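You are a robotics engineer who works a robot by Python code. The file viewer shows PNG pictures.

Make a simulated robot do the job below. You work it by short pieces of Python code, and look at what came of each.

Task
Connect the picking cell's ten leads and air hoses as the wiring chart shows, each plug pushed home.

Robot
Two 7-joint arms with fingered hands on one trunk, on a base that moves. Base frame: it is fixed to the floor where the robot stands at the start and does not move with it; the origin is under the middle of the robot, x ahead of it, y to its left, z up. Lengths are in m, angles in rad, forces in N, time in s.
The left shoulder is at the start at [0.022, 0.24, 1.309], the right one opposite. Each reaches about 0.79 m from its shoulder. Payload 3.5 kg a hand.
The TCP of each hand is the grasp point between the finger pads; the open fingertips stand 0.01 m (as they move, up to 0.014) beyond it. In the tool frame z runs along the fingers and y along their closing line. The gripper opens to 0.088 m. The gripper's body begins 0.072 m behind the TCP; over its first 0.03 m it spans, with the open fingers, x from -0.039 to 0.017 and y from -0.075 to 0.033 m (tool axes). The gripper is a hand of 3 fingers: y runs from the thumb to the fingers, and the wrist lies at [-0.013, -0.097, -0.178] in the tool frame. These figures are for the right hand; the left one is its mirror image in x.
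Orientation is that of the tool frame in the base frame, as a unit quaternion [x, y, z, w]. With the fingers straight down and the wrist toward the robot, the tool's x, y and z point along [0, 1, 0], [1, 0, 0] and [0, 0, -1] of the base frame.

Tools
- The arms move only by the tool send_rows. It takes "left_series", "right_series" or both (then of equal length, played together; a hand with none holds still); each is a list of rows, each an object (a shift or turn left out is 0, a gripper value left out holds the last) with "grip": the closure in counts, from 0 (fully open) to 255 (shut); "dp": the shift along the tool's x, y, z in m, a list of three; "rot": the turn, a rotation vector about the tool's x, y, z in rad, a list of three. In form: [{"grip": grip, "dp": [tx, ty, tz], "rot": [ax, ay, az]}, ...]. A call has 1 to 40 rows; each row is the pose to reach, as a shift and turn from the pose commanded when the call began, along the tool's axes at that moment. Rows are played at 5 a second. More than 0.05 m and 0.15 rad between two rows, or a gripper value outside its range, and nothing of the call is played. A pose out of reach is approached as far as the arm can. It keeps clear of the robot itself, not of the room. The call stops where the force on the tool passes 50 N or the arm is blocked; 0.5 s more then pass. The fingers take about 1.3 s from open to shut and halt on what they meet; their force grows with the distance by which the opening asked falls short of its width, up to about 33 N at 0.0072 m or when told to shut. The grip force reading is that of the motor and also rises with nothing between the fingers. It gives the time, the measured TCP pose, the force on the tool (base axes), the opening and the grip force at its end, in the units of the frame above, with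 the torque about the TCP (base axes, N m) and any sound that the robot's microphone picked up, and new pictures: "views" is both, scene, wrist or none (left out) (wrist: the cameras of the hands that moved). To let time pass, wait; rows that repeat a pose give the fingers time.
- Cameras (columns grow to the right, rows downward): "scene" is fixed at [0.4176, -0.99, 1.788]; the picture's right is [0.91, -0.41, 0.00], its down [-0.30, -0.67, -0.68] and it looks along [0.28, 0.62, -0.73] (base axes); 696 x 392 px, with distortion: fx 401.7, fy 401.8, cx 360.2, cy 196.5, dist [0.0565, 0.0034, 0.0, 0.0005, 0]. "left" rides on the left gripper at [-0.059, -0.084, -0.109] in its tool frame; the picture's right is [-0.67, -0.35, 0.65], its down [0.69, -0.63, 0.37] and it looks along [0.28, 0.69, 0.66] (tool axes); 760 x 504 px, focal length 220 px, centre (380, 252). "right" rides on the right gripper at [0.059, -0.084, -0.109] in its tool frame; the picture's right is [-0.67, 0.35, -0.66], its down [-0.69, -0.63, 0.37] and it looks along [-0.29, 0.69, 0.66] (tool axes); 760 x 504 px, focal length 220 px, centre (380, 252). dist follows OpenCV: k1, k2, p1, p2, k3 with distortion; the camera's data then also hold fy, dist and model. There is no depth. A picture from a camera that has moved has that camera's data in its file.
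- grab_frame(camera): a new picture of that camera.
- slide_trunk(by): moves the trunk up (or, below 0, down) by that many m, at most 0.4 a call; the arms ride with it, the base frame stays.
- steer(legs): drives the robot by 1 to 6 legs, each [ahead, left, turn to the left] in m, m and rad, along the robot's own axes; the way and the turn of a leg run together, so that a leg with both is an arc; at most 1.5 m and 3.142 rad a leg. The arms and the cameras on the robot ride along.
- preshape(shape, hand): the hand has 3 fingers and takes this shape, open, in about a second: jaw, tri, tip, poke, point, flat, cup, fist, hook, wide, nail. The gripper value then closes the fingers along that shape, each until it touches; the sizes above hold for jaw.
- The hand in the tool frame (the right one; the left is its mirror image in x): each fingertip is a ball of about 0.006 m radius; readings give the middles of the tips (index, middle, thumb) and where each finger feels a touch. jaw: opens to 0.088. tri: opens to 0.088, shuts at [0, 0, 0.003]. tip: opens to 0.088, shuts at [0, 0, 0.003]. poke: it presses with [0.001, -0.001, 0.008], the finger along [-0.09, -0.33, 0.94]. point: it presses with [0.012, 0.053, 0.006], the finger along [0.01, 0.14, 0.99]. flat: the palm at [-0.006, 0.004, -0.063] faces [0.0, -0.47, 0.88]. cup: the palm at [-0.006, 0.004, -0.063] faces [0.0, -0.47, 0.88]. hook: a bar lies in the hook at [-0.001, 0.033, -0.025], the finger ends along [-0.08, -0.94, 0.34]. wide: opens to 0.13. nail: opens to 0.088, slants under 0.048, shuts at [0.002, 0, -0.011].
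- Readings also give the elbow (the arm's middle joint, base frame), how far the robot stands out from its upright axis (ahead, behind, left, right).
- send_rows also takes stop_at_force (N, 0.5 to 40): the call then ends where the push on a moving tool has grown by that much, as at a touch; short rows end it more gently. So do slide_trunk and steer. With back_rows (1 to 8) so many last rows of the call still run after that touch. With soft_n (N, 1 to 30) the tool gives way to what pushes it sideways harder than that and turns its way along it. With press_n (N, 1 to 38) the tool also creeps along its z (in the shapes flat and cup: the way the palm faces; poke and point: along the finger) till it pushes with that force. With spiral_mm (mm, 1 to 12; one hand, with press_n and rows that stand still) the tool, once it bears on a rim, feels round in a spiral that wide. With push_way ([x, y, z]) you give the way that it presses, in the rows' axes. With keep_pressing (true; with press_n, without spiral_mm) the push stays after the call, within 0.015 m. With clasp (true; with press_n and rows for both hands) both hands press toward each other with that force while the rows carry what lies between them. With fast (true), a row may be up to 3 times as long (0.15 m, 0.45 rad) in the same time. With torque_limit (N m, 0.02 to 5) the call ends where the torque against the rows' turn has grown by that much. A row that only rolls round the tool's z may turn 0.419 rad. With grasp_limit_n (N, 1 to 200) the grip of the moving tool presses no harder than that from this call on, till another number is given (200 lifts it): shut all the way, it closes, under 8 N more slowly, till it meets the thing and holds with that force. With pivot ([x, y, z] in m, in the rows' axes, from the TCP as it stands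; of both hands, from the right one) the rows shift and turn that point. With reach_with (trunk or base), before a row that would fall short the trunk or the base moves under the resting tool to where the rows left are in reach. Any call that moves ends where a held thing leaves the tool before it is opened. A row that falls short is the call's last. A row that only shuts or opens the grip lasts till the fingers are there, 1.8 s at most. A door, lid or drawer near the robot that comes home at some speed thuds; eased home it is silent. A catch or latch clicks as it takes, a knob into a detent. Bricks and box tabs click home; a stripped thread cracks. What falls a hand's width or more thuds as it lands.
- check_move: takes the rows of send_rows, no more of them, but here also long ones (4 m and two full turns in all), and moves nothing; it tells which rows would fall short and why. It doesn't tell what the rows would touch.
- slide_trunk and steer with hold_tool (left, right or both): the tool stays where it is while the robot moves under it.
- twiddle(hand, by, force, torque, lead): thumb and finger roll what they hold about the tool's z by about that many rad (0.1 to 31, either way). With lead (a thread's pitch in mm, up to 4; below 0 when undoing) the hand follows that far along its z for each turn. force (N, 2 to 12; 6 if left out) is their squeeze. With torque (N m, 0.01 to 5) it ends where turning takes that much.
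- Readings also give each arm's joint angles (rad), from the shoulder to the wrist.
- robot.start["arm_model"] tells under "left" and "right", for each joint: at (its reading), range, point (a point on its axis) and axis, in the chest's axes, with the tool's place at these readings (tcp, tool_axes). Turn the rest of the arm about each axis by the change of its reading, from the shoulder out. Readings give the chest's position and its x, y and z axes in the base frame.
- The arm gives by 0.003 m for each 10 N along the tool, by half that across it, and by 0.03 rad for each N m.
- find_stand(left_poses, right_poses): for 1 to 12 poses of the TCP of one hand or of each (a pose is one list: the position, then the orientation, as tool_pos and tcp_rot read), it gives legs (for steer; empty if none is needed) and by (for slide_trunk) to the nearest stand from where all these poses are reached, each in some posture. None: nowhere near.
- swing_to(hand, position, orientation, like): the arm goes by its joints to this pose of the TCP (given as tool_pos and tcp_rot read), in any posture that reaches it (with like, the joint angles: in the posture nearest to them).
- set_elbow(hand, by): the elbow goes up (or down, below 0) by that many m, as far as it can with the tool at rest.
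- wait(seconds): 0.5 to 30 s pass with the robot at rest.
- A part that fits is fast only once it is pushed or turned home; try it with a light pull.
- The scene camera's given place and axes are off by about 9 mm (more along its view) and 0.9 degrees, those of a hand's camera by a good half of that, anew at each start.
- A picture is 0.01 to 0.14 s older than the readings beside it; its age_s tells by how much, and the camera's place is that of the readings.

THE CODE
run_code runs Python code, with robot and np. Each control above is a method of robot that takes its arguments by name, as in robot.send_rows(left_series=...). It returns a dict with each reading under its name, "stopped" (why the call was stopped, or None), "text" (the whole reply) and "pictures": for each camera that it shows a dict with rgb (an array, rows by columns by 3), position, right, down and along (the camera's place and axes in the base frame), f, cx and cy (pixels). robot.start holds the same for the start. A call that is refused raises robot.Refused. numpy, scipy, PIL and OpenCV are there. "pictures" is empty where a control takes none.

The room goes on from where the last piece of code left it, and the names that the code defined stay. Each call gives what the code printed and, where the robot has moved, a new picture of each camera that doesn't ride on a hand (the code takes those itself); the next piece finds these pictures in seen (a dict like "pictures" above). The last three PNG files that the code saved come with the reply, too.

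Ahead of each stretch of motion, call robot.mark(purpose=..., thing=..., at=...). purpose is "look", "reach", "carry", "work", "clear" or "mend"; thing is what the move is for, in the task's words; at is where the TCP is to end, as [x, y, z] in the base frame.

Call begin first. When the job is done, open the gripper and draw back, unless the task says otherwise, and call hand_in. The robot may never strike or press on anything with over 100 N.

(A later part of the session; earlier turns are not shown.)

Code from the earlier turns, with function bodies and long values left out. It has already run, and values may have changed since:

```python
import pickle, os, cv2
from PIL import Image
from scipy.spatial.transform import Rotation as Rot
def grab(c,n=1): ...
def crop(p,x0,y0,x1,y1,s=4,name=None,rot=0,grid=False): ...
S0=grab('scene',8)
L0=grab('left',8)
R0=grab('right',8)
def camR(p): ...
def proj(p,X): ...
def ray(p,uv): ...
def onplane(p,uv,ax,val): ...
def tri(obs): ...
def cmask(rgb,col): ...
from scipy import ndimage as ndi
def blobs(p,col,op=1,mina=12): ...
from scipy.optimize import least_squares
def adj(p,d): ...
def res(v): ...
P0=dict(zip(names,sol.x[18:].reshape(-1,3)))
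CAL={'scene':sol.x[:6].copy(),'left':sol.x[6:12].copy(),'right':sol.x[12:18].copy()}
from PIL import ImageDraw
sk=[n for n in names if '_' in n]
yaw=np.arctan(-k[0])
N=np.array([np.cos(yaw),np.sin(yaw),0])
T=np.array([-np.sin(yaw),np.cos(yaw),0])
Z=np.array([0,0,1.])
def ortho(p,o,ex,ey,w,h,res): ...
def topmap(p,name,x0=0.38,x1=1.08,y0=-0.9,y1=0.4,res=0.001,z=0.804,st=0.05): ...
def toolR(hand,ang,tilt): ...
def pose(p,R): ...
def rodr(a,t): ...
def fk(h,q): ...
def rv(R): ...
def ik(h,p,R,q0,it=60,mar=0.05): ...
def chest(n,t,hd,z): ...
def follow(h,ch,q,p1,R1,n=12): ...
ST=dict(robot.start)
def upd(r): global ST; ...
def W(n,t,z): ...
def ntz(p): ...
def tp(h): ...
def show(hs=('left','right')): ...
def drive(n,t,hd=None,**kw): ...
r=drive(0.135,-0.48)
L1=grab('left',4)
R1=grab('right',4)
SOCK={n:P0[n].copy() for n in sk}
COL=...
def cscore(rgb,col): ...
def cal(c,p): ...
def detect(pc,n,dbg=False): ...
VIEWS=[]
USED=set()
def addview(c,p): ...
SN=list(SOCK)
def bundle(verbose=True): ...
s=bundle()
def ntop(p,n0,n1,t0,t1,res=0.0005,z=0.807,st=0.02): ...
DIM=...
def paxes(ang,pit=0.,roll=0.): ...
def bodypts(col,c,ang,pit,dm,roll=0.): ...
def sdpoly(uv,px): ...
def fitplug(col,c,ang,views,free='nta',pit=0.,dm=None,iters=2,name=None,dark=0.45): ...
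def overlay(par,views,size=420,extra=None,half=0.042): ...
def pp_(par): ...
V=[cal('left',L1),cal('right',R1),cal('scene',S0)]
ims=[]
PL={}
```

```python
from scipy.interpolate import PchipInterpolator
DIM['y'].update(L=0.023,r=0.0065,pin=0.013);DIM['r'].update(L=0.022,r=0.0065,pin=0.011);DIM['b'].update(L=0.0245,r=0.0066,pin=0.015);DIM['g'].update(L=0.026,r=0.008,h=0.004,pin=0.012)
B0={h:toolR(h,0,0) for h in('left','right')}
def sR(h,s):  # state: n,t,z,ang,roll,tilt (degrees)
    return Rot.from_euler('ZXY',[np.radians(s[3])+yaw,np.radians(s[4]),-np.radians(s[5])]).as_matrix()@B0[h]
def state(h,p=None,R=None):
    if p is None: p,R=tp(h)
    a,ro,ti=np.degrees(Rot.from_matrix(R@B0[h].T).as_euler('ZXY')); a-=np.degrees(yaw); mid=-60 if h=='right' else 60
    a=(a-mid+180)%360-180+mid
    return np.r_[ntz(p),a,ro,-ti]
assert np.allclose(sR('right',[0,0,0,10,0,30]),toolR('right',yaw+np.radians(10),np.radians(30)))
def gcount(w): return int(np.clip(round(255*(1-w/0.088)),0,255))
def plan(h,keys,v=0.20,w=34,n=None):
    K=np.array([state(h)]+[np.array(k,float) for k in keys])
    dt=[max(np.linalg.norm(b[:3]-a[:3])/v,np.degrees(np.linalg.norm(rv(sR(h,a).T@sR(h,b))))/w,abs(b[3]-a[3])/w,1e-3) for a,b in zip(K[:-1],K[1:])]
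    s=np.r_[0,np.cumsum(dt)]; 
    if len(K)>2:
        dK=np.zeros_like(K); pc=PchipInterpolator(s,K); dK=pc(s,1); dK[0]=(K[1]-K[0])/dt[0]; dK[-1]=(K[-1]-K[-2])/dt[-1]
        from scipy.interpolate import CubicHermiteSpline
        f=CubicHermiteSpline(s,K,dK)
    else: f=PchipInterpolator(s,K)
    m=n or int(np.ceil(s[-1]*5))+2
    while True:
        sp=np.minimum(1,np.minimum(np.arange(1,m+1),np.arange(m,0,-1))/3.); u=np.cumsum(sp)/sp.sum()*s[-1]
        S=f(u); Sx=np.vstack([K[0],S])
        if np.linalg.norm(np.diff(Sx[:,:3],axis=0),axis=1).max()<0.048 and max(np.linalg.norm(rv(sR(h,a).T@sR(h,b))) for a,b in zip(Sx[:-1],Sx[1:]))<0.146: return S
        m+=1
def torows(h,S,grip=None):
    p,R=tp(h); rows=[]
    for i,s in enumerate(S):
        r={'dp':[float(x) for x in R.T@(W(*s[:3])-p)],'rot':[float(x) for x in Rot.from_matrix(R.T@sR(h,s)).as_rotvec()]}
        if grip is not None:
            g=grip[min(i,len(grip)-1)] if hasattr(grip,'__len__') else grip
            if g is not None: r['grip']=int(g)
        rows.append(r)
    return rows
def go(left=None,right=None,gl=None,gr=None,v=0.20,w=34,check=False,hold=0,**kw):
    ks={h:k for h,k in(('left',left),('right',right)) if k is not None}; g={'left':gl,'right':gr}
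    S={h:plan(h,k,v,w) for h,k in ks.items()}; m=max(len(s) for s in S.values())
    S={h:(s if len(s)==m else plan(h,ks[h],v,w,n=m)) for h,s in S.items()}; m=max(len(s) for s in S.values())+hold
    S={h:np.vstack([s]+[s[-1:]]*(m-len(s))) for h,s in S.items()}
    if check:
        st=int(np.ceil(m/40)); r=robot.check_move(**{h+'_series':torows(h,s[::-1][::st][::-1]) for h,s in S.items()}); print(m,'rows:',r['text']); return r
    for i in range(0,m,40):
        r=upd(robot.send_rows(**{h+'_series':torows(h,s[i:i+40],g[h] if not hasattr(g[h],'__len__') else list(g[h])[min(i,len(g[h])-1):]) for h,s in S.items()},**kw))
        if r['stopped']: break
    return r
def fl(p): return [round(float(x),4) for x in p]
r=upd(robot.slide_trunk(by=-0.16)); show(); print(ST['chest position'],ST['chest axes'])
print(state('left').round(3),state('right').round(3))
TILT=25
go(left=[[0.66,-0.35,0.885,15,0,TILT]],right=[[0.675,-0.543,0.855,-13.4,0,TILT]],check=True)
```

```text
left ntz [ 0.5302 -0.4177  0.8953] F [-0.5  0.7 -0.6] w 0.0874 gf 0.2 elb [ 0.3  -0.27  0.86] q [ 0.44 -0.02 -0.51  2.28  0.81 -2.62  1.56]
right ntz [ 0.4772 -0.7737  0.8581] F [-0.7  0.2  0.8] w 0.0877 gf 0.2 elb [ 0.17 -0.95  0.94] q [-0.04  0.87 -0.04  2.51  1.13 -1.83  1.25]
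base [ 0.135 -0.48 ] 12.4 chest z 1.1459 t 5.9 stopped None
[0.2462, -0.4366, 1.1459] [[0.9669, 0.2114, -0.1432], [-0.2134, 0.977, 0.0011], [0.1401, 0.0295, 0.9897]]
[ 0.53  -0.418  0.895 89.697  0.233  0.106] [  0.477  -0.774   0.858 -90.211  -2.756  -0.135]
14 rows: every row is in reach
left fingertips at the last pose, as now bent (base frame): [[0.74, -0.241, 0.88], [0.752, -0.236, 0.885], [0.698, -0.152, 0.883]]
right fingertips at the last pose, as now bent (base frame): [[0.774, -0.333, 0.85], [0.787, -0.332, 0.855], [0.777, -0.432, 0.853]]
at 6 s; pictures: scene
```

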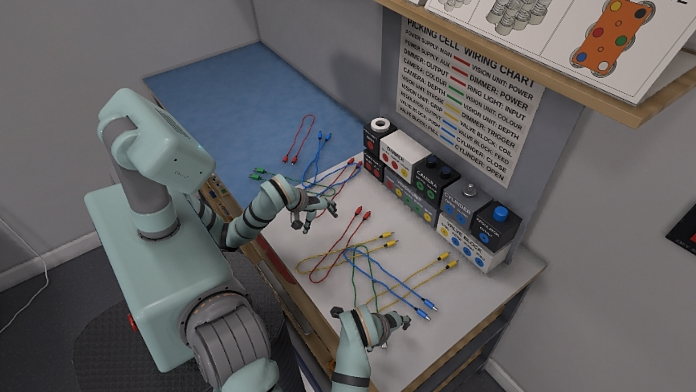

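```python
robot.mark(purpose='reach',thing='yellow lead plug',at=fl(PL['Y1b']['c']))
r=go(left=[[0.66,-0.35,0.885,15,0,TILT]],right=[[0.58,-0.66,0.885,-52,0,14],[0.675,-0.543,0.855,-13.4,0,TILT]],gl=gcount(0.024),gr=gcount(0.024)); show()
print(state('left').round(4),state('right').round(4),ST['left_fingertips'],ST['right_fingertips'])
def look(n=2,add=True):
    global Lp,Rp,Sp
    Lp,Rp,Sp=grab('left',n),grab('right',n),grab('scene',n)
    if add: print('sockets seen',addview('left',Lp),addview('right',Rp))
look(); Image.fromarray(Lp['rgb']).save('a.png');Image.fromarray(Rp['rgb']).save('b.png')
```

```text
left ntz [ 0.66   -0.3475  0.8824] F [ 0.1  0.5 -0.8] w 0.0231 gf 0.0 elb [ 0.37 -0.09  0.94] q [ 0.67  0.64 -0.41  1.92  1.31 -1.49 -0.2 ]
right ntz [ 0.6764 -0.5416  0.8541] F [-0.8  1.2  0.7] w 0.0228 gf 0.1 elb [ 0.4  -0.83  0.95] q [ 0.82  0.55 -0.64  1.76  1.18 -1.34 -0.17]
base [ 0.135 -0.48 ] 12.4 chest z 1.1438 t 9.9 stopped None
[ 0.66   -0.3475  0.8824 15.217  -0.3319 24.8988] [  0.6764  -0.5416   0.8541 -13.6599  -0.227   24.7118] [[-0.0048, 0.0184, 0.0034], [0.0095, 0.0177, 0.0027], [-0.0002, -0.0189, 0.0028]] [[0.0049, 0.0182, 0.0042], [-0.0091, 0.0176, 0.0029], [-0.0004, -0.018, 0.003]]
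sockets seen 10 5
at 10 s; pictures: scene, a.png, b.png
```

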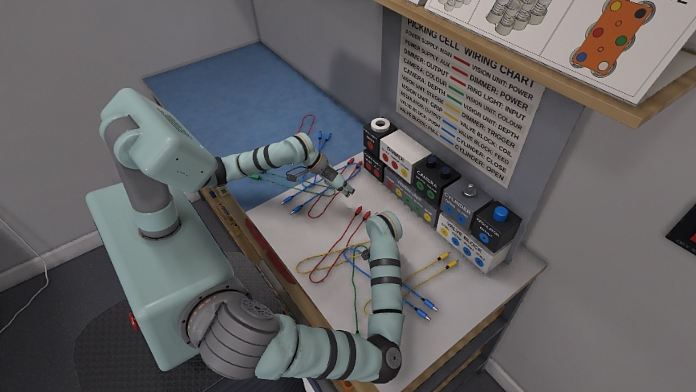

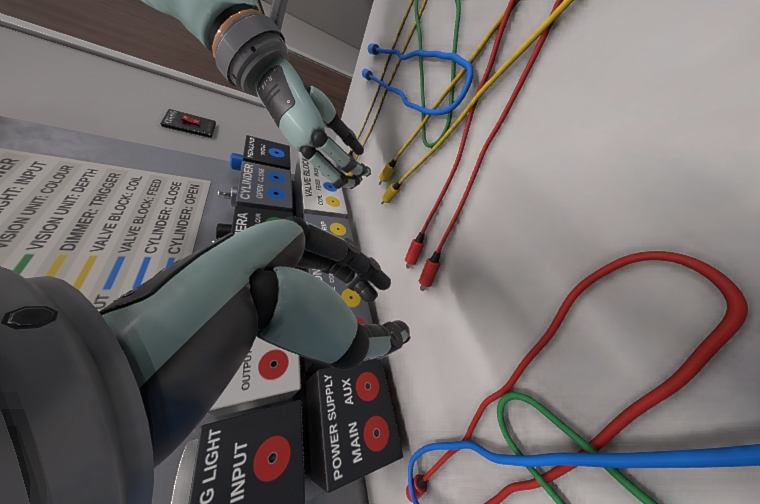

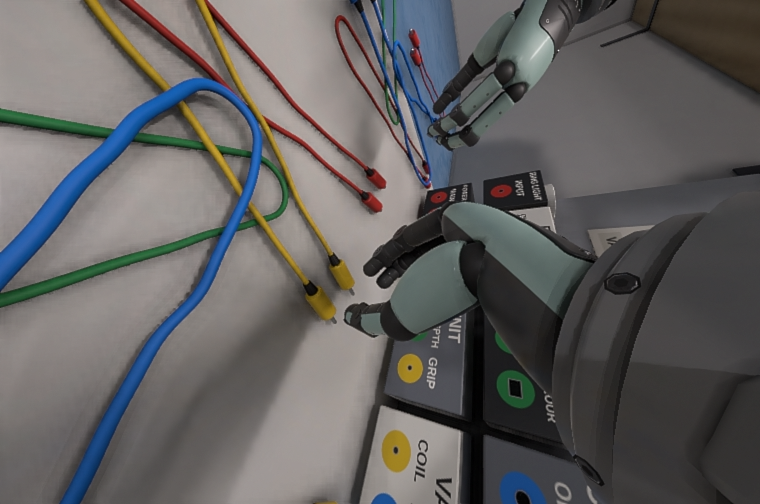

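```python
s=bundle(); print(s.x[42:].reshape(-1,6).round(4))
V=[cal('right',Rp),cal('left',Lp),cal('left',L1),cal('right',R1)]
for nm in ('Y1b','Y1a','R3a','R3b'):
    q=PL[nm]
    print(nm,pp_(fitplug(q['col'],q['c'],q['a'],V,free='ntzaLr')))
    print('   ',pp_(fitplug(q['col'],q['c'],q['a'],V,free='ntzap')))
    PL[nm]=fitplug(q['col'],q['c'],q['a'],V,free='ntza')
overlay(PL['Y1b'],V[:3]).save('a.png')
crop(Lp,280,110,410,220,8,'b.png')
crop(Rp,290,210,440,350,7,'c.png')
```

```text
rms 0.5 panel [0.822  0.0025 0.8339 0.9337]
[[ 0.002   0.007   0.0019 -0.0065  0.0006  0.0187]
 [ 0.0044 -0.0059  0.0095  0.0039 -0.0022  0.0045]
 [ 0.001   0.0032  0.0019  0.0022  0.0072  0.0029]]
{'RL_IN': -0.2819, 'D_OUT': -0.3578, 'D_POW': -0.4017, 'D_TRG': -0.4458, 'C_DEP': -0.5147, 'C_COL': -0.5589, 'CY_OPEN': -0.6297, 'CY_CLOSE': -0.6737, 'P_MAIN': -0.272, 'P_AUX': -0.316, 'V_POW': -0.3849, 'V_STR': -0.4288, 'V_COL': -0.473, 'V_DEP': -0.5167, 'V_GRIP': -0.5609, 'VB_COIL': -0.6318, 'VB_FEED': -0.6759, 'VB_PUSH': -0.7198, 'VB_PULL': -0.7641, 'REG': -0.7539}
[[ 0.      0.      0.     -0.0001  0.      0.0001]
 [-0.     -0.0001 -0.0001  0.0013  0.     -0.0001]
 [ 0.0001  0.     -0.0001 -0.0001  0.001   0.0008]
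 [ 0.0004 -0.0003  0.0003  0.0002  0.0008  0.0002]
 [-0.0001  0.0004 -0.0001 -0.0008 -0.0005 -0.0008]
 [-0.0003  0.0005 -0.0001 -0.002  -0.001   0.    ]
 [-0.     -0.0004  0.0002  0.001  -0.0001  0.0001]]
Y1b n 0.6876 t -0.5511 z 0.8035 a -13.4 p 0.0 L 0.0240 r 0.0068 h 0.0000 rms 0.108
    n 0.6878 t -0.5512 z 0.8036 a -14.4 p 2.0 L 0.0230 r 0.0065 h 0.0000 rms 0.122
Y1a n 0.6974 t -0.5185 z 0.8035 a -15.8 p 0.0 L 0.0237 r 0.0066 h 0.0000 rms 0.104
    n 0.6976 t -0.5186 z 0.8036 a -16.0 p -0.1 L 0.0230 r 0.0065 h 0.0000 rms 0.108
R3a n 0.6883 t -0.3897 z 0.8036 a 25.8 p 0.0 L 0.0242 r 0.0064 h 0.0000 rms 0.128
    n 0.6887 t -0.3894 z 0.8036 a 25.3 p 1.7 L 0.0220 r 0.0065 h 0.0000 rms 0.143
R3b n 0.6970 t -0.4214 z 0.8037 a 22.1 p 0.0 L 0.0243 r 0.0064 h 0.0000 rms 0.118
    n 0.6975 t -0.4211 z 0.8036 a 21.4 p 1.6 L 0.0220 r 0.0065 h 0.0000 rms 0.128
at 10 s; pictures: a.png, b.png, c.png
```

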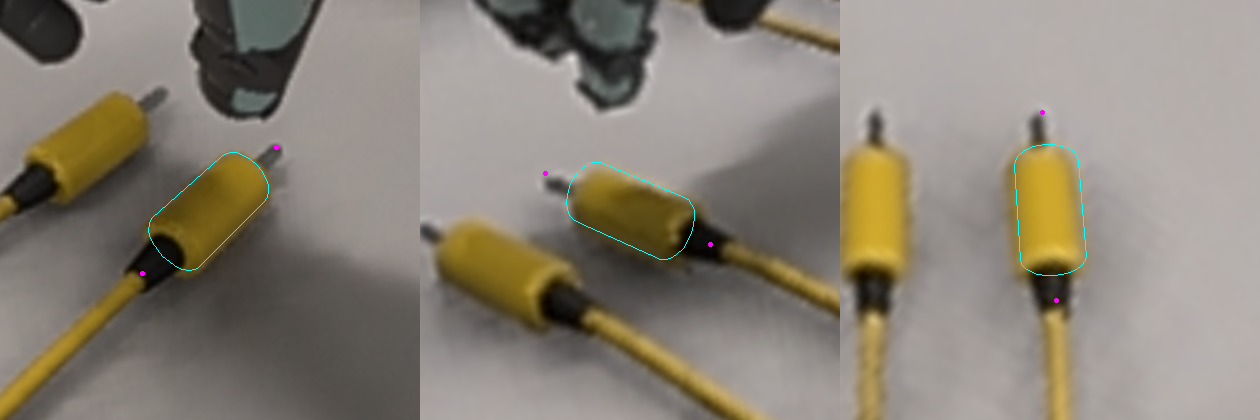

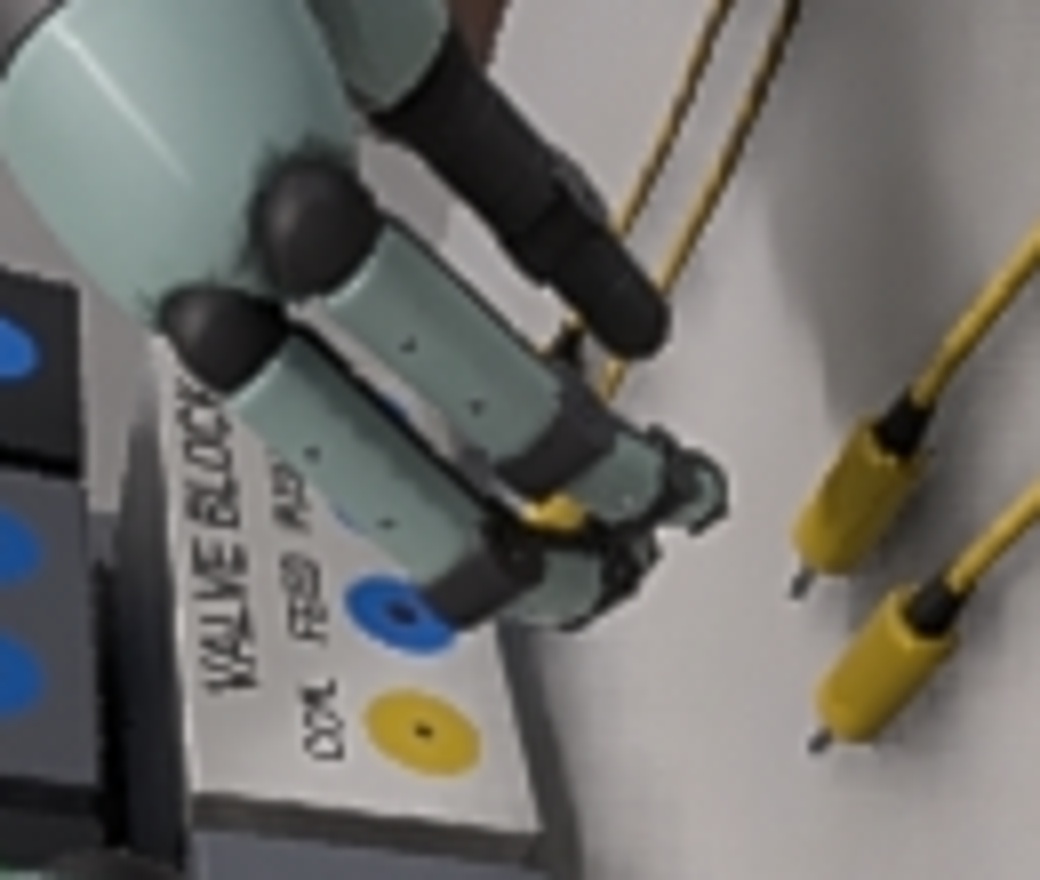

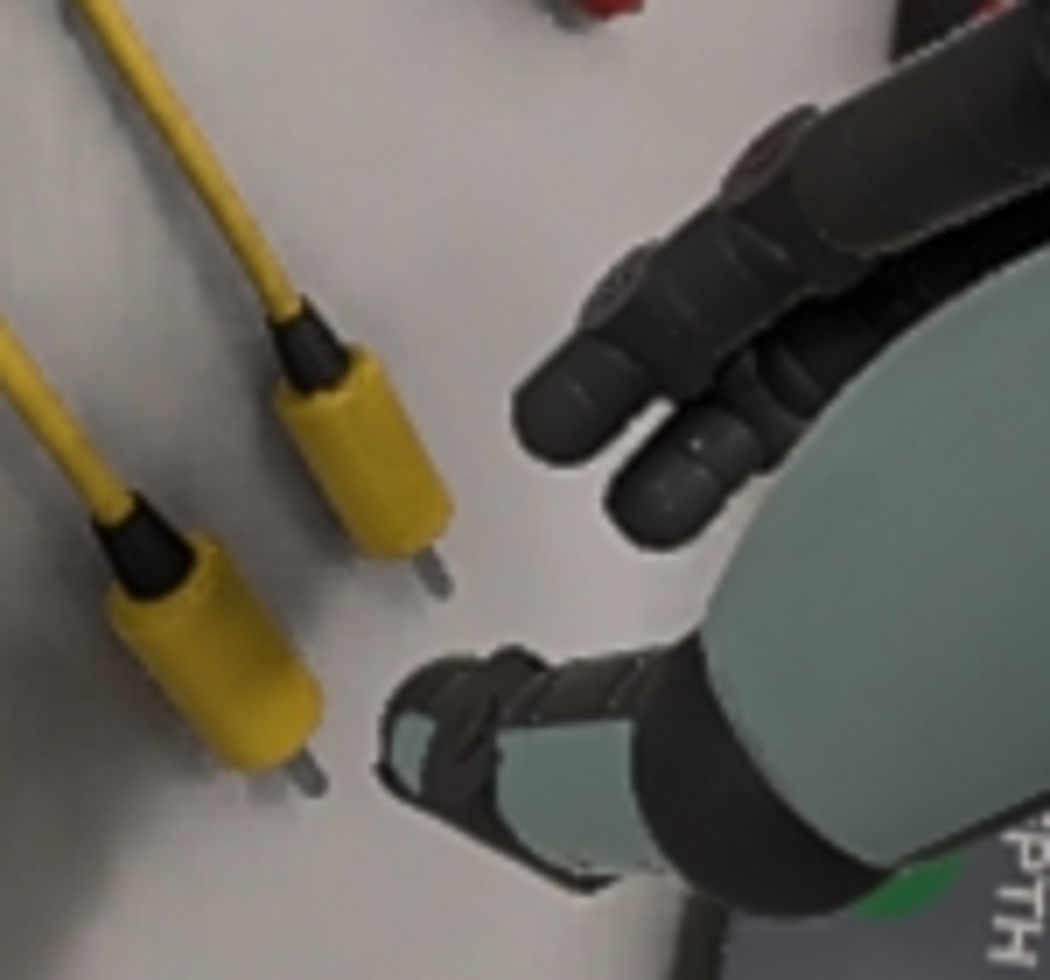

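```python
def camtool(p,pos,quat):
    R=Rot.from_quat(quat).as_matrix(); return R.T@(p['position']-np.array(pos)), camR(p)@R
for h,p,s_ in [('left',L0,robot.start),('left',robot.start['pictures'].get('left',L0),robot.start),('right',R0,robot.start),('left',Lp,ST),('right',Rp,ST)]:
    a,b=camtool(p,s_[h+'_tool_pos'],s_[h+'_tcp_rot']); print(h,a.round(4),b.round(4).ravel())
print(r['text'])
print(robot.grab_frame(camera='left')['text'])
ims=[]
for h,p in(('left',Lp),('right',Rp)):
    P,R=tp(h); tips=P+np.array(ST[h+'_fingertips'])@R.T
    x0,y0=(345,250) if h=='left' else (335,240)
    im=crop(p,x0,y0,x0+80,y0+110,9); d=ImageDraw.Draw(im)
    for pc,cl in((p,(255,0,0)),(cal(h,p),(0,255,0))):
        for X in tips:
            u,v=(proj(pc,X)[0]-[x0,y0]+0.5)*9; rr=0.006/((X-pc['position'])@pc['along'])*pc['f']*9
            d.ellipse([u-rr,v-rr,u+rr,v+rr],outline=cl)
    ims.append(np.array(im))
Image.fromarray(np.hstack(ims)).save('a.png')
```

```text
left [-0.0569 -0.084  -0.1085] [-0.6694 -0.3498  0.6554  0.6857 -0.6304  0.3639  0.2859  0.6929  0.6619]
left [-0.0569 -0.084  -0.1085] [-0.6694 -0.3498  0.6554  0.6857 -0.6304  0.3639  0.2859  0.6929  0.6619]
right [ 0.0585 -0.0824 -0.1076] [-0.6692  0.3493 -0.6559 -0.6861 -0.6295  0.3647 -0.2855  0.6941  0.6609]
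left [-0.0597 -0.0836 -0.1102] [-0.6694 -0.3471  0.6569  0.6855 -0.6294  0.3659  0.2864  0.6952  0.6593]
right [ 0.059  -0.0852 -0.108 ] [-0.67    0.3484 -0.6555 -0.685  -0.6304  0.3651 -0.2861  0.6936  0.6611]
clock: 9.9
left_tool_pos: [0.7198, -0.1957, 0.8824]
left_tcp_rot: [0.948, 0.235, 0.21, -0.049]
left_ft_force: [0.0, 0.5, -0.8]
left_ft_torque: [-0.02, -0.02, -0.01]
left_width: 0.0231
left_gripper_force: 0.0
left_shape: jaw
left_fingertips: [[-0.0048, 0.0184, 0.0034], [0.0095, 0.0177, 0.0027], [-0.0002, -0.0189, 0.0028]]
left_joint angles: [0.674, 0.644, -0.412, 1.925, 1.306, -1.489, -0.202]
left_elbow: [0.3834, -0.0094, 0.9431]
right_tool_pos: [0.778, -0.3816, 0.8541]
right_tcp_rot: [0.009, 0.977, -0.004, 0.214]
right_ft_force: [-1.0, 1.0, 0.7]
right_ft_torque: [0.01, -0.04, -0.01]
right_width: 0.0228
right_gripper_force: 0.1
right_shape: jaw
right_fingertips: [[0.0049, 0.0182, 0.0042], [-0.0091, 0.0176, 0.0029], [-0.0004, -0.018, 0.003]]
right_joint angles: [0.815, 0.553, -0.635, 1.761, 1.175, -1.342, -0.171]
right_elbow: [0.5742, -0.7182, 0.9525]
left joints allow a turn about the tool's z of: [4.189, -1.745]
right joints allow a turn about the tool's z of: [1.571, -4.189]
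trunk travel left (down, up): [-0.222, 0.233]
robot x, y, heading: [0.2361, -0.439, 0.216]
stands out: [0.568, 0.254, 0.463, 0.424]
chest position: [0.2489, -0.4348, 1.1438]
chest axes: [[0.9663, 0.2111, -0.1472], [-0.2135, 0.977, -0.0002], [0.1438, 0.0316, 0.9891]]
taken
at 10 s; pictures: a.png
```

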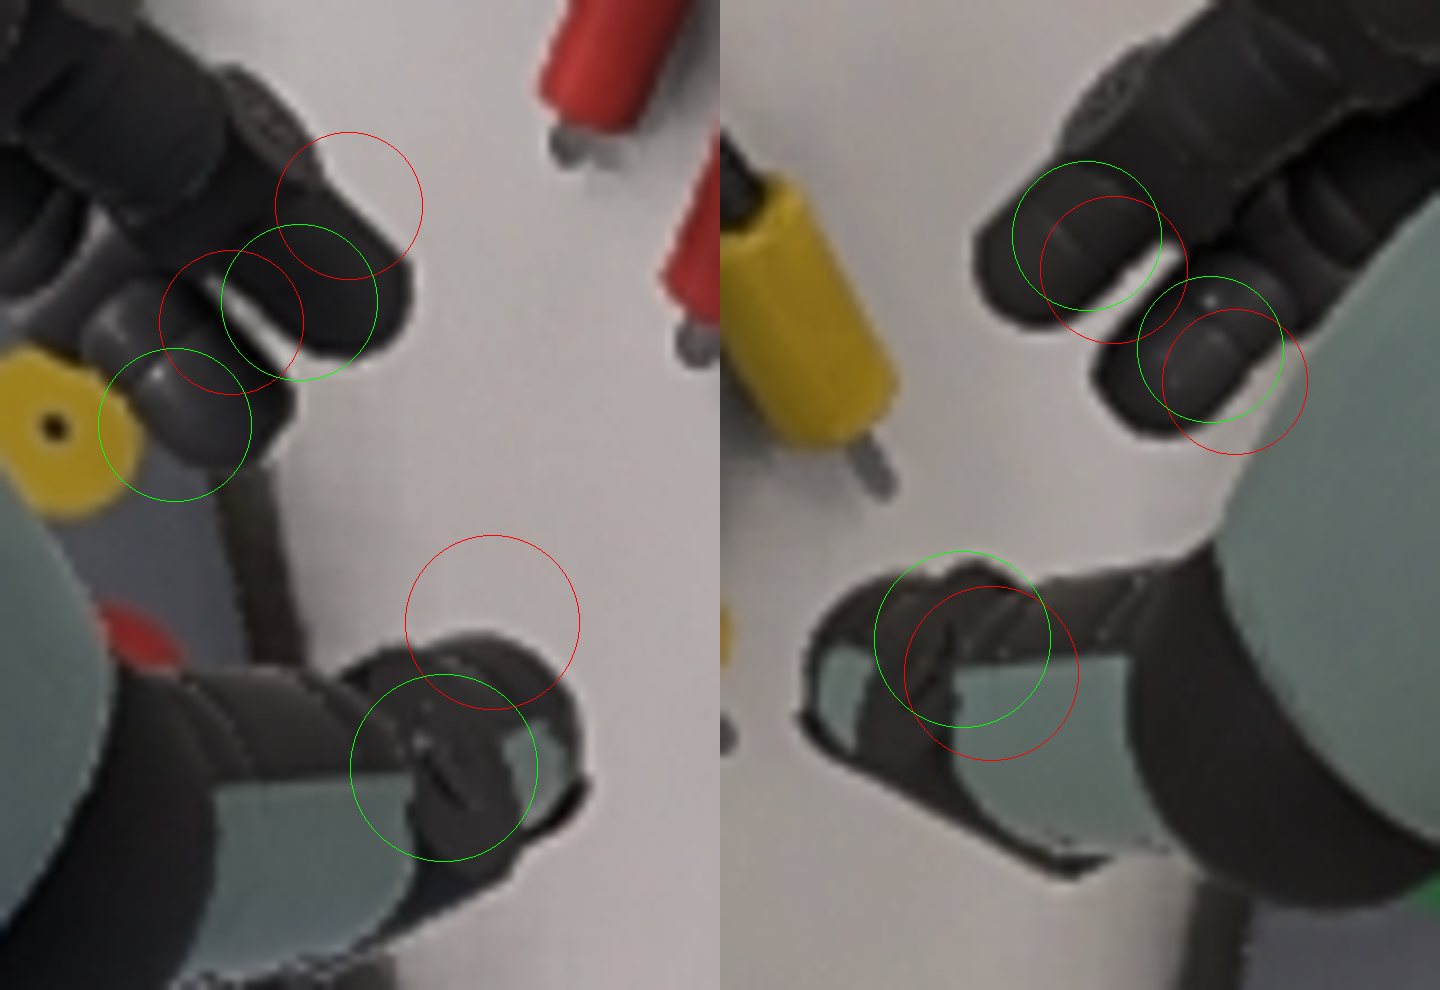

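```python
def bundle(verbose=True,sp=0.0007,sr=0.002,px=0.2):
    cn=['scene','left','right']; nv=len(VIEWS)
    zi=np.array([SOCK[n][2]>0.89 for n in SN])
    def unpack(v):
        d0,dy,z0,z1=v[18:22]; ts=v[22:42]
        return np.outer(d0+dy*(ts+0.5),N)+np.outer(ts,T)+np.outer(np.where(zi,z1,z0),Z)
    def one(v,i,X):
        c,p,o=VIEWS[i]
        if not o: return np.zeros(0)
        k=cn.index(c); q=adj(p,v[6*k:6*k+6]+v[42+6*i:48+6*i]); idx=[SN.index(n) for n in o]
        return ((proj(q,X[idx])-np.array(list(o.values())))/px).ravel()
    def res(v):
        X=unpack(v);r=[one(v,i,X) for i in range(nv)]
        r.append(v[:6]/np.array([.005,.005,.008,.009,.009,.009]))
        r.append(v[6:18]/np.tile([.004,.004,.006,.006,.006,.006],2))
        r.append(v[42:]/np.tile([sp]*3+[sr]*3,nv))
        return np.concatenate(r)
    from scipy.sparse import lil_matrix
    v0=np.r_[CAL['scene'],CAL['left'],CAL['right'],SOCK['V_COL']@N,0,SOCK['V_COL'][2],SOCK['REG'][2],[SOCK[n]@T for n in SN],np.zeros(6*nv)]
    ln=[2*len(v[2]) for v in VIEWS]; of=np.r_[0,np.cumsum(ln)]
    def jac(v):
        r0=res(v);J=np.zeros((len(r0),len(v)));e=1e-6
        for j in range(42):
            u=v.copy();u[j]+=e;J[:,j]=(res(u)-r0)/e
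        for i in range(nv):
            k=cn.index(VIEWS[i][0]); J[of[i]:of[i+1],42+6*i:48+6*i]=J[of[i]:of[i+1],6*k:6*k+6]
        J[-6*nv:,42:]=np.diag(1/np.tile([sp]*3+[sr]*3,nv)); return J
    s=least_squares(res,v0,jac=jac,loss='soft_l1',f_scale=2,x_scale=0.001,max_nfev=25)
    for k,c in enumerate(cn): CAL[c]=s.x[6*k:6*k+6].copy()
    for n,x in zip(SN,unpack(s.x)): SOCK[n]=x
    if verbose:
        print('rms',np.sqrt(np.mean(s.fun[:of[-1]]**2)).round(2),'panel',s.x[18:22].round(4),'V_GRIP t',round(SOCK['V_GRIP']@T,4));print(s.x[6:18].reshape(2,6).round(4))
    return s
for sp,sr in((0.0001,0.0003),(0.001,0.0003),(0.0001,0.003),(0.001,0.003),(0.0007,0.002)):
    print(sp,sr); s=bundle(sp=sp,sr=sr); print('cost',s.cost)
print((s.x[42:].reshape(-1,6)*1000).round(1))
```

```text
0.0001 0.0003
rms 0.63 panel [0.8231 0.0018 0.8304 0.9303] V_GRIP t -0.5606
[[ 0.0066 -0.0047  0.0116  0.0035 -0.0025  0.0033]
 [-0.0018  0.0038  0.005   0.0026  0.0088  0.0024]]
cost 66.94633778328452
0.001 0.0003
rms 0.25 panel [0.8217 0.0028 0.8353 0.9351] V_GRIP t -0.5606
[[ 0.0032 -0.0057  0.0081  0.0041 -0.0019  0.0045]
 [ 0.0018  0.0031  0.0005  0.0023  0.0075  0.003 ]]
cost 16.647029882376515
0.0001 0.003
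rms 0.31 panel [0.8206 0.0026 0.8361 0.9357] V_GRIP t -0.561
[[ 0.004  -0.0072  0.0087  0.0027 -0.0029  0.0053]
 [ 0.0027  0.0024  0.0005  0.0014  0.0058  0.0028]]
cost 20.029278648946324
0.001 0.003
rms 0.23 panel [0.8209 0.002  0.8366 0.9362] V_GRIP t -0.5602
[[ 0.0029 -0.0063  0.0076  0.0029 -0.0021  0.0041]
 [ 0.0026  0.0023  0.0001  0.0022  0.0065  0.0024]]
cost 14.130813307558684
0.0007 0.002
rms 0.24 panel [0.8212 0.0024 0.8355 0.9352] V_GRIP t -0.5606
[[ 0.0036 -0.0062  0.0085  0.0034 -0.0021  0.0045]
 [ 0.002   0.0027  0.0008  0.002   0.0068  0.0028]]
cost 16.89181941730947
[[ 0.   0.1  0.  -0.3  0.   0.6]
 [ 0.1 -0.2 -0.3  1.7  0.1  0.1]
 [ 0.2  0.1 -0.4 -0.3  0.9  1.1]
 [ 0.6 -0.6  0.6  0.   0.8  0.2]
 [-0.2  0.6 -0.  -0.3 -0.7 -1.1]
 [-0.6  0.7 -0.2 -1.3 -1.1  0.2]
 [ 0.1 -0.7  0.4  0.8  0.4  0.3]]
at 10 s; pictures: none, as the robot has not moved
```

```python
def loc(c,p,verbose=False):
    pc=cal(c,p);o={}
    for n in SOCK:
        if n in USED: continue
        d=detect(pc,n)
        if d is not None and d[4]>=64: o[n]=d[0]
    if not o or c=='scene': pc['ns']=0; return pc
    X=np.array([SOCK[n] for n in o]);U=np.array(list(o.values()))
    s=least_squares(lambda v:np.r_[((proj(adj(pc,v),X)-U)/0.2).ravel(),v/np.array([.0008]*3+[.002]*3)],np.zeros(6),x_scale=0.001,loss='soft_l1',f_scale=2)
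    if verbose: print(c,list(o),(s.x*1000).round(1),np.sqrt(np.mean(s.fun[:-6]**2)).round(2))
    q=adj(pc,s.x); q['ns']=len(o); return q
for c in 'ry': DIM[c]['L']=0.024
DIM['b']['L']=0.025
V=[loc('right',Rp,1),loc('left',Lp,1),loc('left',L1,1),loc('right',R1,1)]
for nm in ('Y1b','Y1a','R3a','R3b'):
    q=PL[nm]; PL[nm]=fitplug(q['col'],q['c'],q['a'],V,free='ntza'); print(nm,pp_(PL[nm]))
q=PL['Y1b']; BACK=0.006
def gstate(q,z,back=None,tilt=None):
    back=BACK if back is None else back
    return [q['n']-back*np.cos(q['a']),q['t']-back*np.sin(q['a']),z,np.degrees(q['a']),0,TILT if tilt is None else tilt]
r=go(right=[gstate(q,0.823)],v=0.1); show(['right'])
r=go(right=[gstate(q,0.804)],v=0.012,stop_at_force=3); print(r['text'])
look(); crop(Rp,300,220,440,340,7,'a.png'); crop(Lp,320,120,440,230,8,'b.png')
```

```text
right ['RL_IN', 'C_COL', 'P_MAIN', 'V_GRIP', 'VB_COIL'] [ 0.1 -0.7  0.4  0.7  0.5  0.4] 0.2
left ['RL_IN', 'D_OUT', 'CY_OPEN', 'CY_CLOSE', 'P_MAIN', 'P_AUX', 'V_GRIP', 'VB_COIL', 'VB_FEED', 'REG'] [-0.6  0.7 -0.2 -1.1 -0.9  0.1] 0.37
left ['D_OUT', 'D_POW', 'D_TRG', 'C_DEP', 'C_COL', 'CY_OPEN', 'CY_CLOSE', 'V_POW', 'V_STR', 'V_COL', 'V_DEP', 'V_GRIP', 'VB_COIL', 'VB_FEED', 'VB_PUSH', 'VB_PULL', 'REG'] [ 0.7 -0.6  0.6 -0.   0.7  0.2] 0.16
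right ['D_TRG', 'C_DEP', 'C_COL', 'CY_OPEN', 'CY_CLOSE', 'V_POW', 'V_STR', 'V_COL', 'V_DEP', 'V_GRIP', 'VB_COIL', 'VB_FEED', 'VB_PUSH', 'VB_PULL', 'REG'] [-0.2  0.7 -0.  -0.1 -0.6 -1.1] 0.31
Y1b n 0.6866 t -0.5506 z 0.8053 a -13.0 p 0.0 L 0.0240 r 0.0065 h 0.0000 rms 0.077
Y1a n 0.6964 t -0.5180 z 0.8051 a -15.3 p 0.0 L 0.0240 r 0.0065 h 0.0000 rms 0.063
R3a n 0.6880 t -0.3894 z 0.8052 a 25.6 p 0.0 L 0.0240 r 0.0065 h 0.0000 rms 0.079
R3b n 0.6965 t -0.4211 z 0.8053 a 22.1 p 0.0 L 0.0240 r 0.0065 h 0.0000 rms 0.074
right ntz [ 0.6804 -0.5488  0.8234] F [0.8 0.  0.7] w 0.0228 gf 0.0 elb [ 0.39 -0.83  0.94] q [ 0.76  0.54 -0.63  1.7   1.14 -1.25 -0.3 ]
base [ 0.135 -0.48 ] 12.4 chest z 1.1438 t 11.0 stopped None
clock: 13.1
left_tool_pos: [0.7198, -0.1957, 0.8838]
left_tcp_rot: [0.948, 0.235, 0.21, -0.049]
left_ft_force: [-0.1, -0.8, 0.3]
left_ft_torque: [0.0, 0.01, 0.02]
left_width: 0.0231
left_gripper_force: 0.0
left_shape: jaw
left_fingertips: [[-0.0048, 0.0184, 0.0034], [0.0095, 0.0177, 0.0027], [-0.0002, -0.0189, 0.0028]]
left_joint angles: [0.675, 0.644, -0.414, 1.925, 1.306, -1.491, -0.201]
left_elbow: [0.3834, -0.0094, 0.9431]
right_tool_pos: [0.7844, -0.3879, 0.8116]
right_tcp_rot: [0.004, 0.976, 0.0, 0.217]
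right_ft_force: [-0.1, 0.2, 1.8]
right_ft_torque: [-0.01, 0.02, 0.02]
right_width: 0.0238
right_gripper_force: 0.1
right_shape: jaw
right_fingertips: [[0.0051, 0.0173, 0.0027], [-0.0091, 0.0176, 0.0029], [-0.0004, -0.018, 0.003]]
right_joint angles: [0.747, 0.529, -0.635, 1.677, 1.119, -1.218, -0.316]
right_elbow: [0.5578, -0.7201, 0.9335]
right joints allow a turn about the tool's z of: [1.396, -4.189]
trunk travel left (down, up): [-0.221, 0.233]
robot x, y, heading: [0.2361, -0.439, 0.216]
stands out: [0.573, 0.254, 0.462, 0.423]
chest position: [0.249, -0.4347, 1.1437]
chest axes: [[0.9663, 0.2111, -0.1474], [-0.2134, 0.977, -0.0002], [0.1439, 0.0316, 0.9891]]
stopped in row 8 (right hand): the force on the tool changed by as much as was asked; the commanded pose now lies on the row's line, as far along as the tool got
sockets seen 13 4
at 13 s; pictures: scene, a.png, b.png
```

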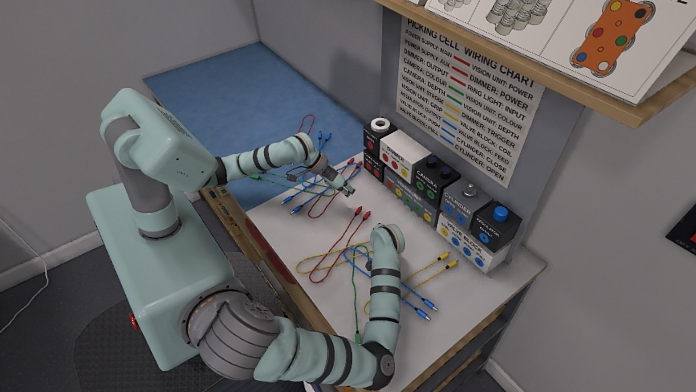

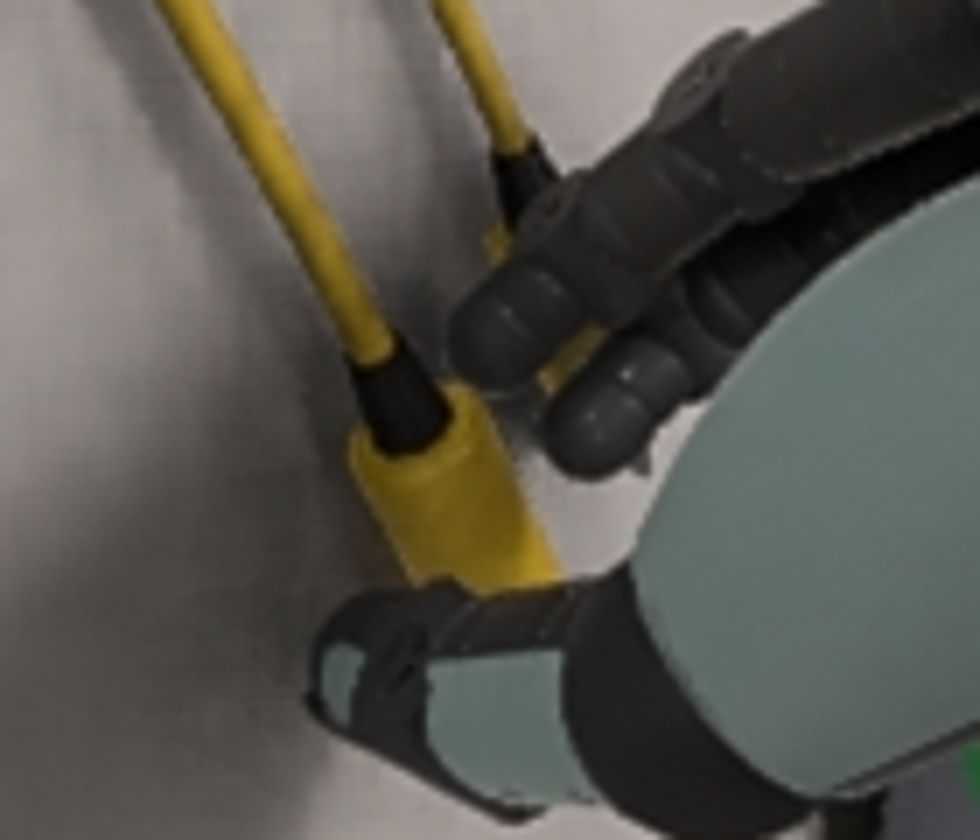

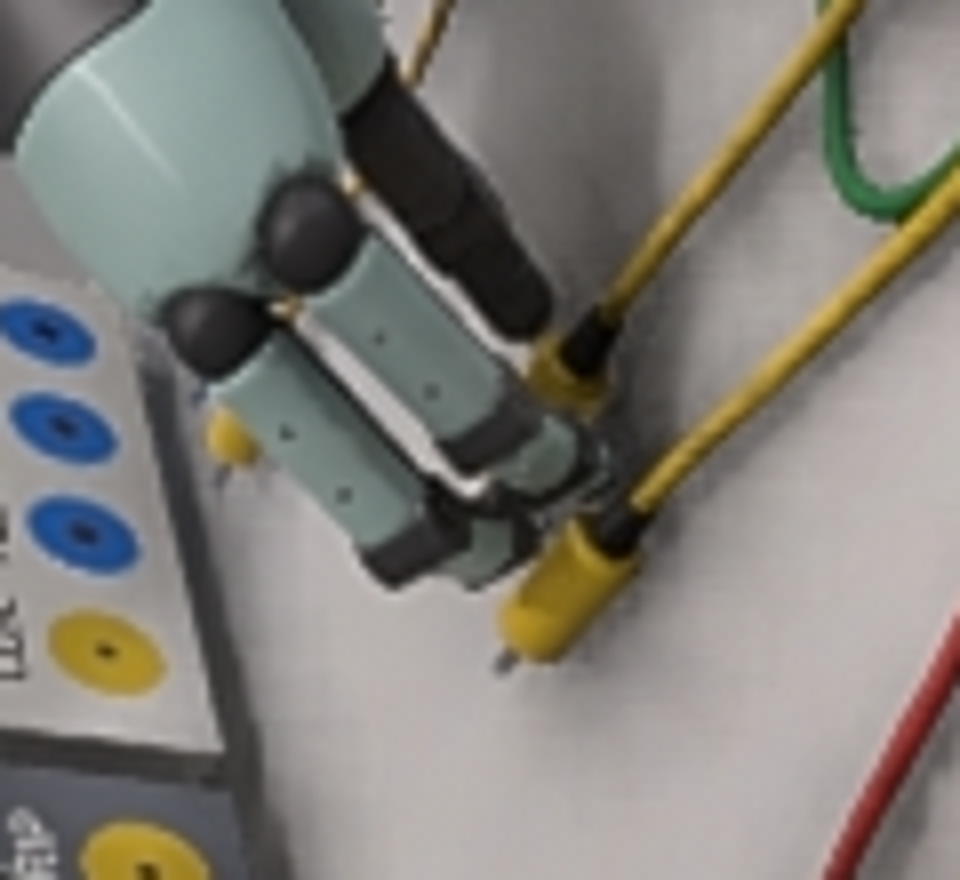

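```python
def rel(h,d,grip=None,n=1,**kw):
    p,R=tp(h); dw=W(*d); rows=[]
    for i in range(n):
        row={'dp':[float(x) for x in R.T@dw*(i+1)/n]}
        if grip is not None: row['grip']=int(grip)
        rows.append(row)
    return upd(robot.send_rows(**{h+'_series':rows},**kw))
r=rel('right',[0,0,0],grip=255); print('\n'.join(l for l in r['text'].split('\n') if not l.startswith('left')))
look(add=False); crop(Rp,300,220,440,340,7,'a.png'); crop(Lp,320,120,440,230,8,'b.png')
```

```text
clock: 14.2
right_tool_pos: [0.7842, -0.3877, 0.8121]
right_tcp_rot: [0.004, 0.976, 0.0, 0.218]
right_ft_force: [-0.2, -0.6, 1.1]
right_mean force: [0.02, 0.01, 0.63]
right_ft_torque: [0.0, 0.02, 0.02]
right_width: 0.007
right_gripper_force: 29.2
right_shape: jaw
right_fingertips: [[0.005, 0.0091, 0.0028], [-0.0092, 0.0079, 0.003], [0.0007, -0.0128, 0.0031]]
right_touch: [[0.0053, 0.0035, 0.0038], [-0.0074, 0.0029, 0.006], [0.0004, -0.0084, 0.0058]]
right_joint angles: [0.749, 0.529, -0.635, 1.679, 1.119, -1.218, -0.314]
right_elbow: [0.558, -0.7224, 0.9338]
right joints allow a turn about the tool's z of: [1.396, -4.189]
trunk travel left (down, up): [-0.221, 0.233]
robot x, y, heading: [0.2361, -0.439, 0.216]
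stands out: [0.57, 0.254, 0.462, 0.423]
chest position: [0.2487, -0.4346, 1.1438]
chest axes: [[0.9663, 0.2111, -0.1471], [-0.2135, 0.977, -0.0003], [0.1436, 0.0317, 0.9891]]
at 15 s; pictures: scene, a.png, b.png
```

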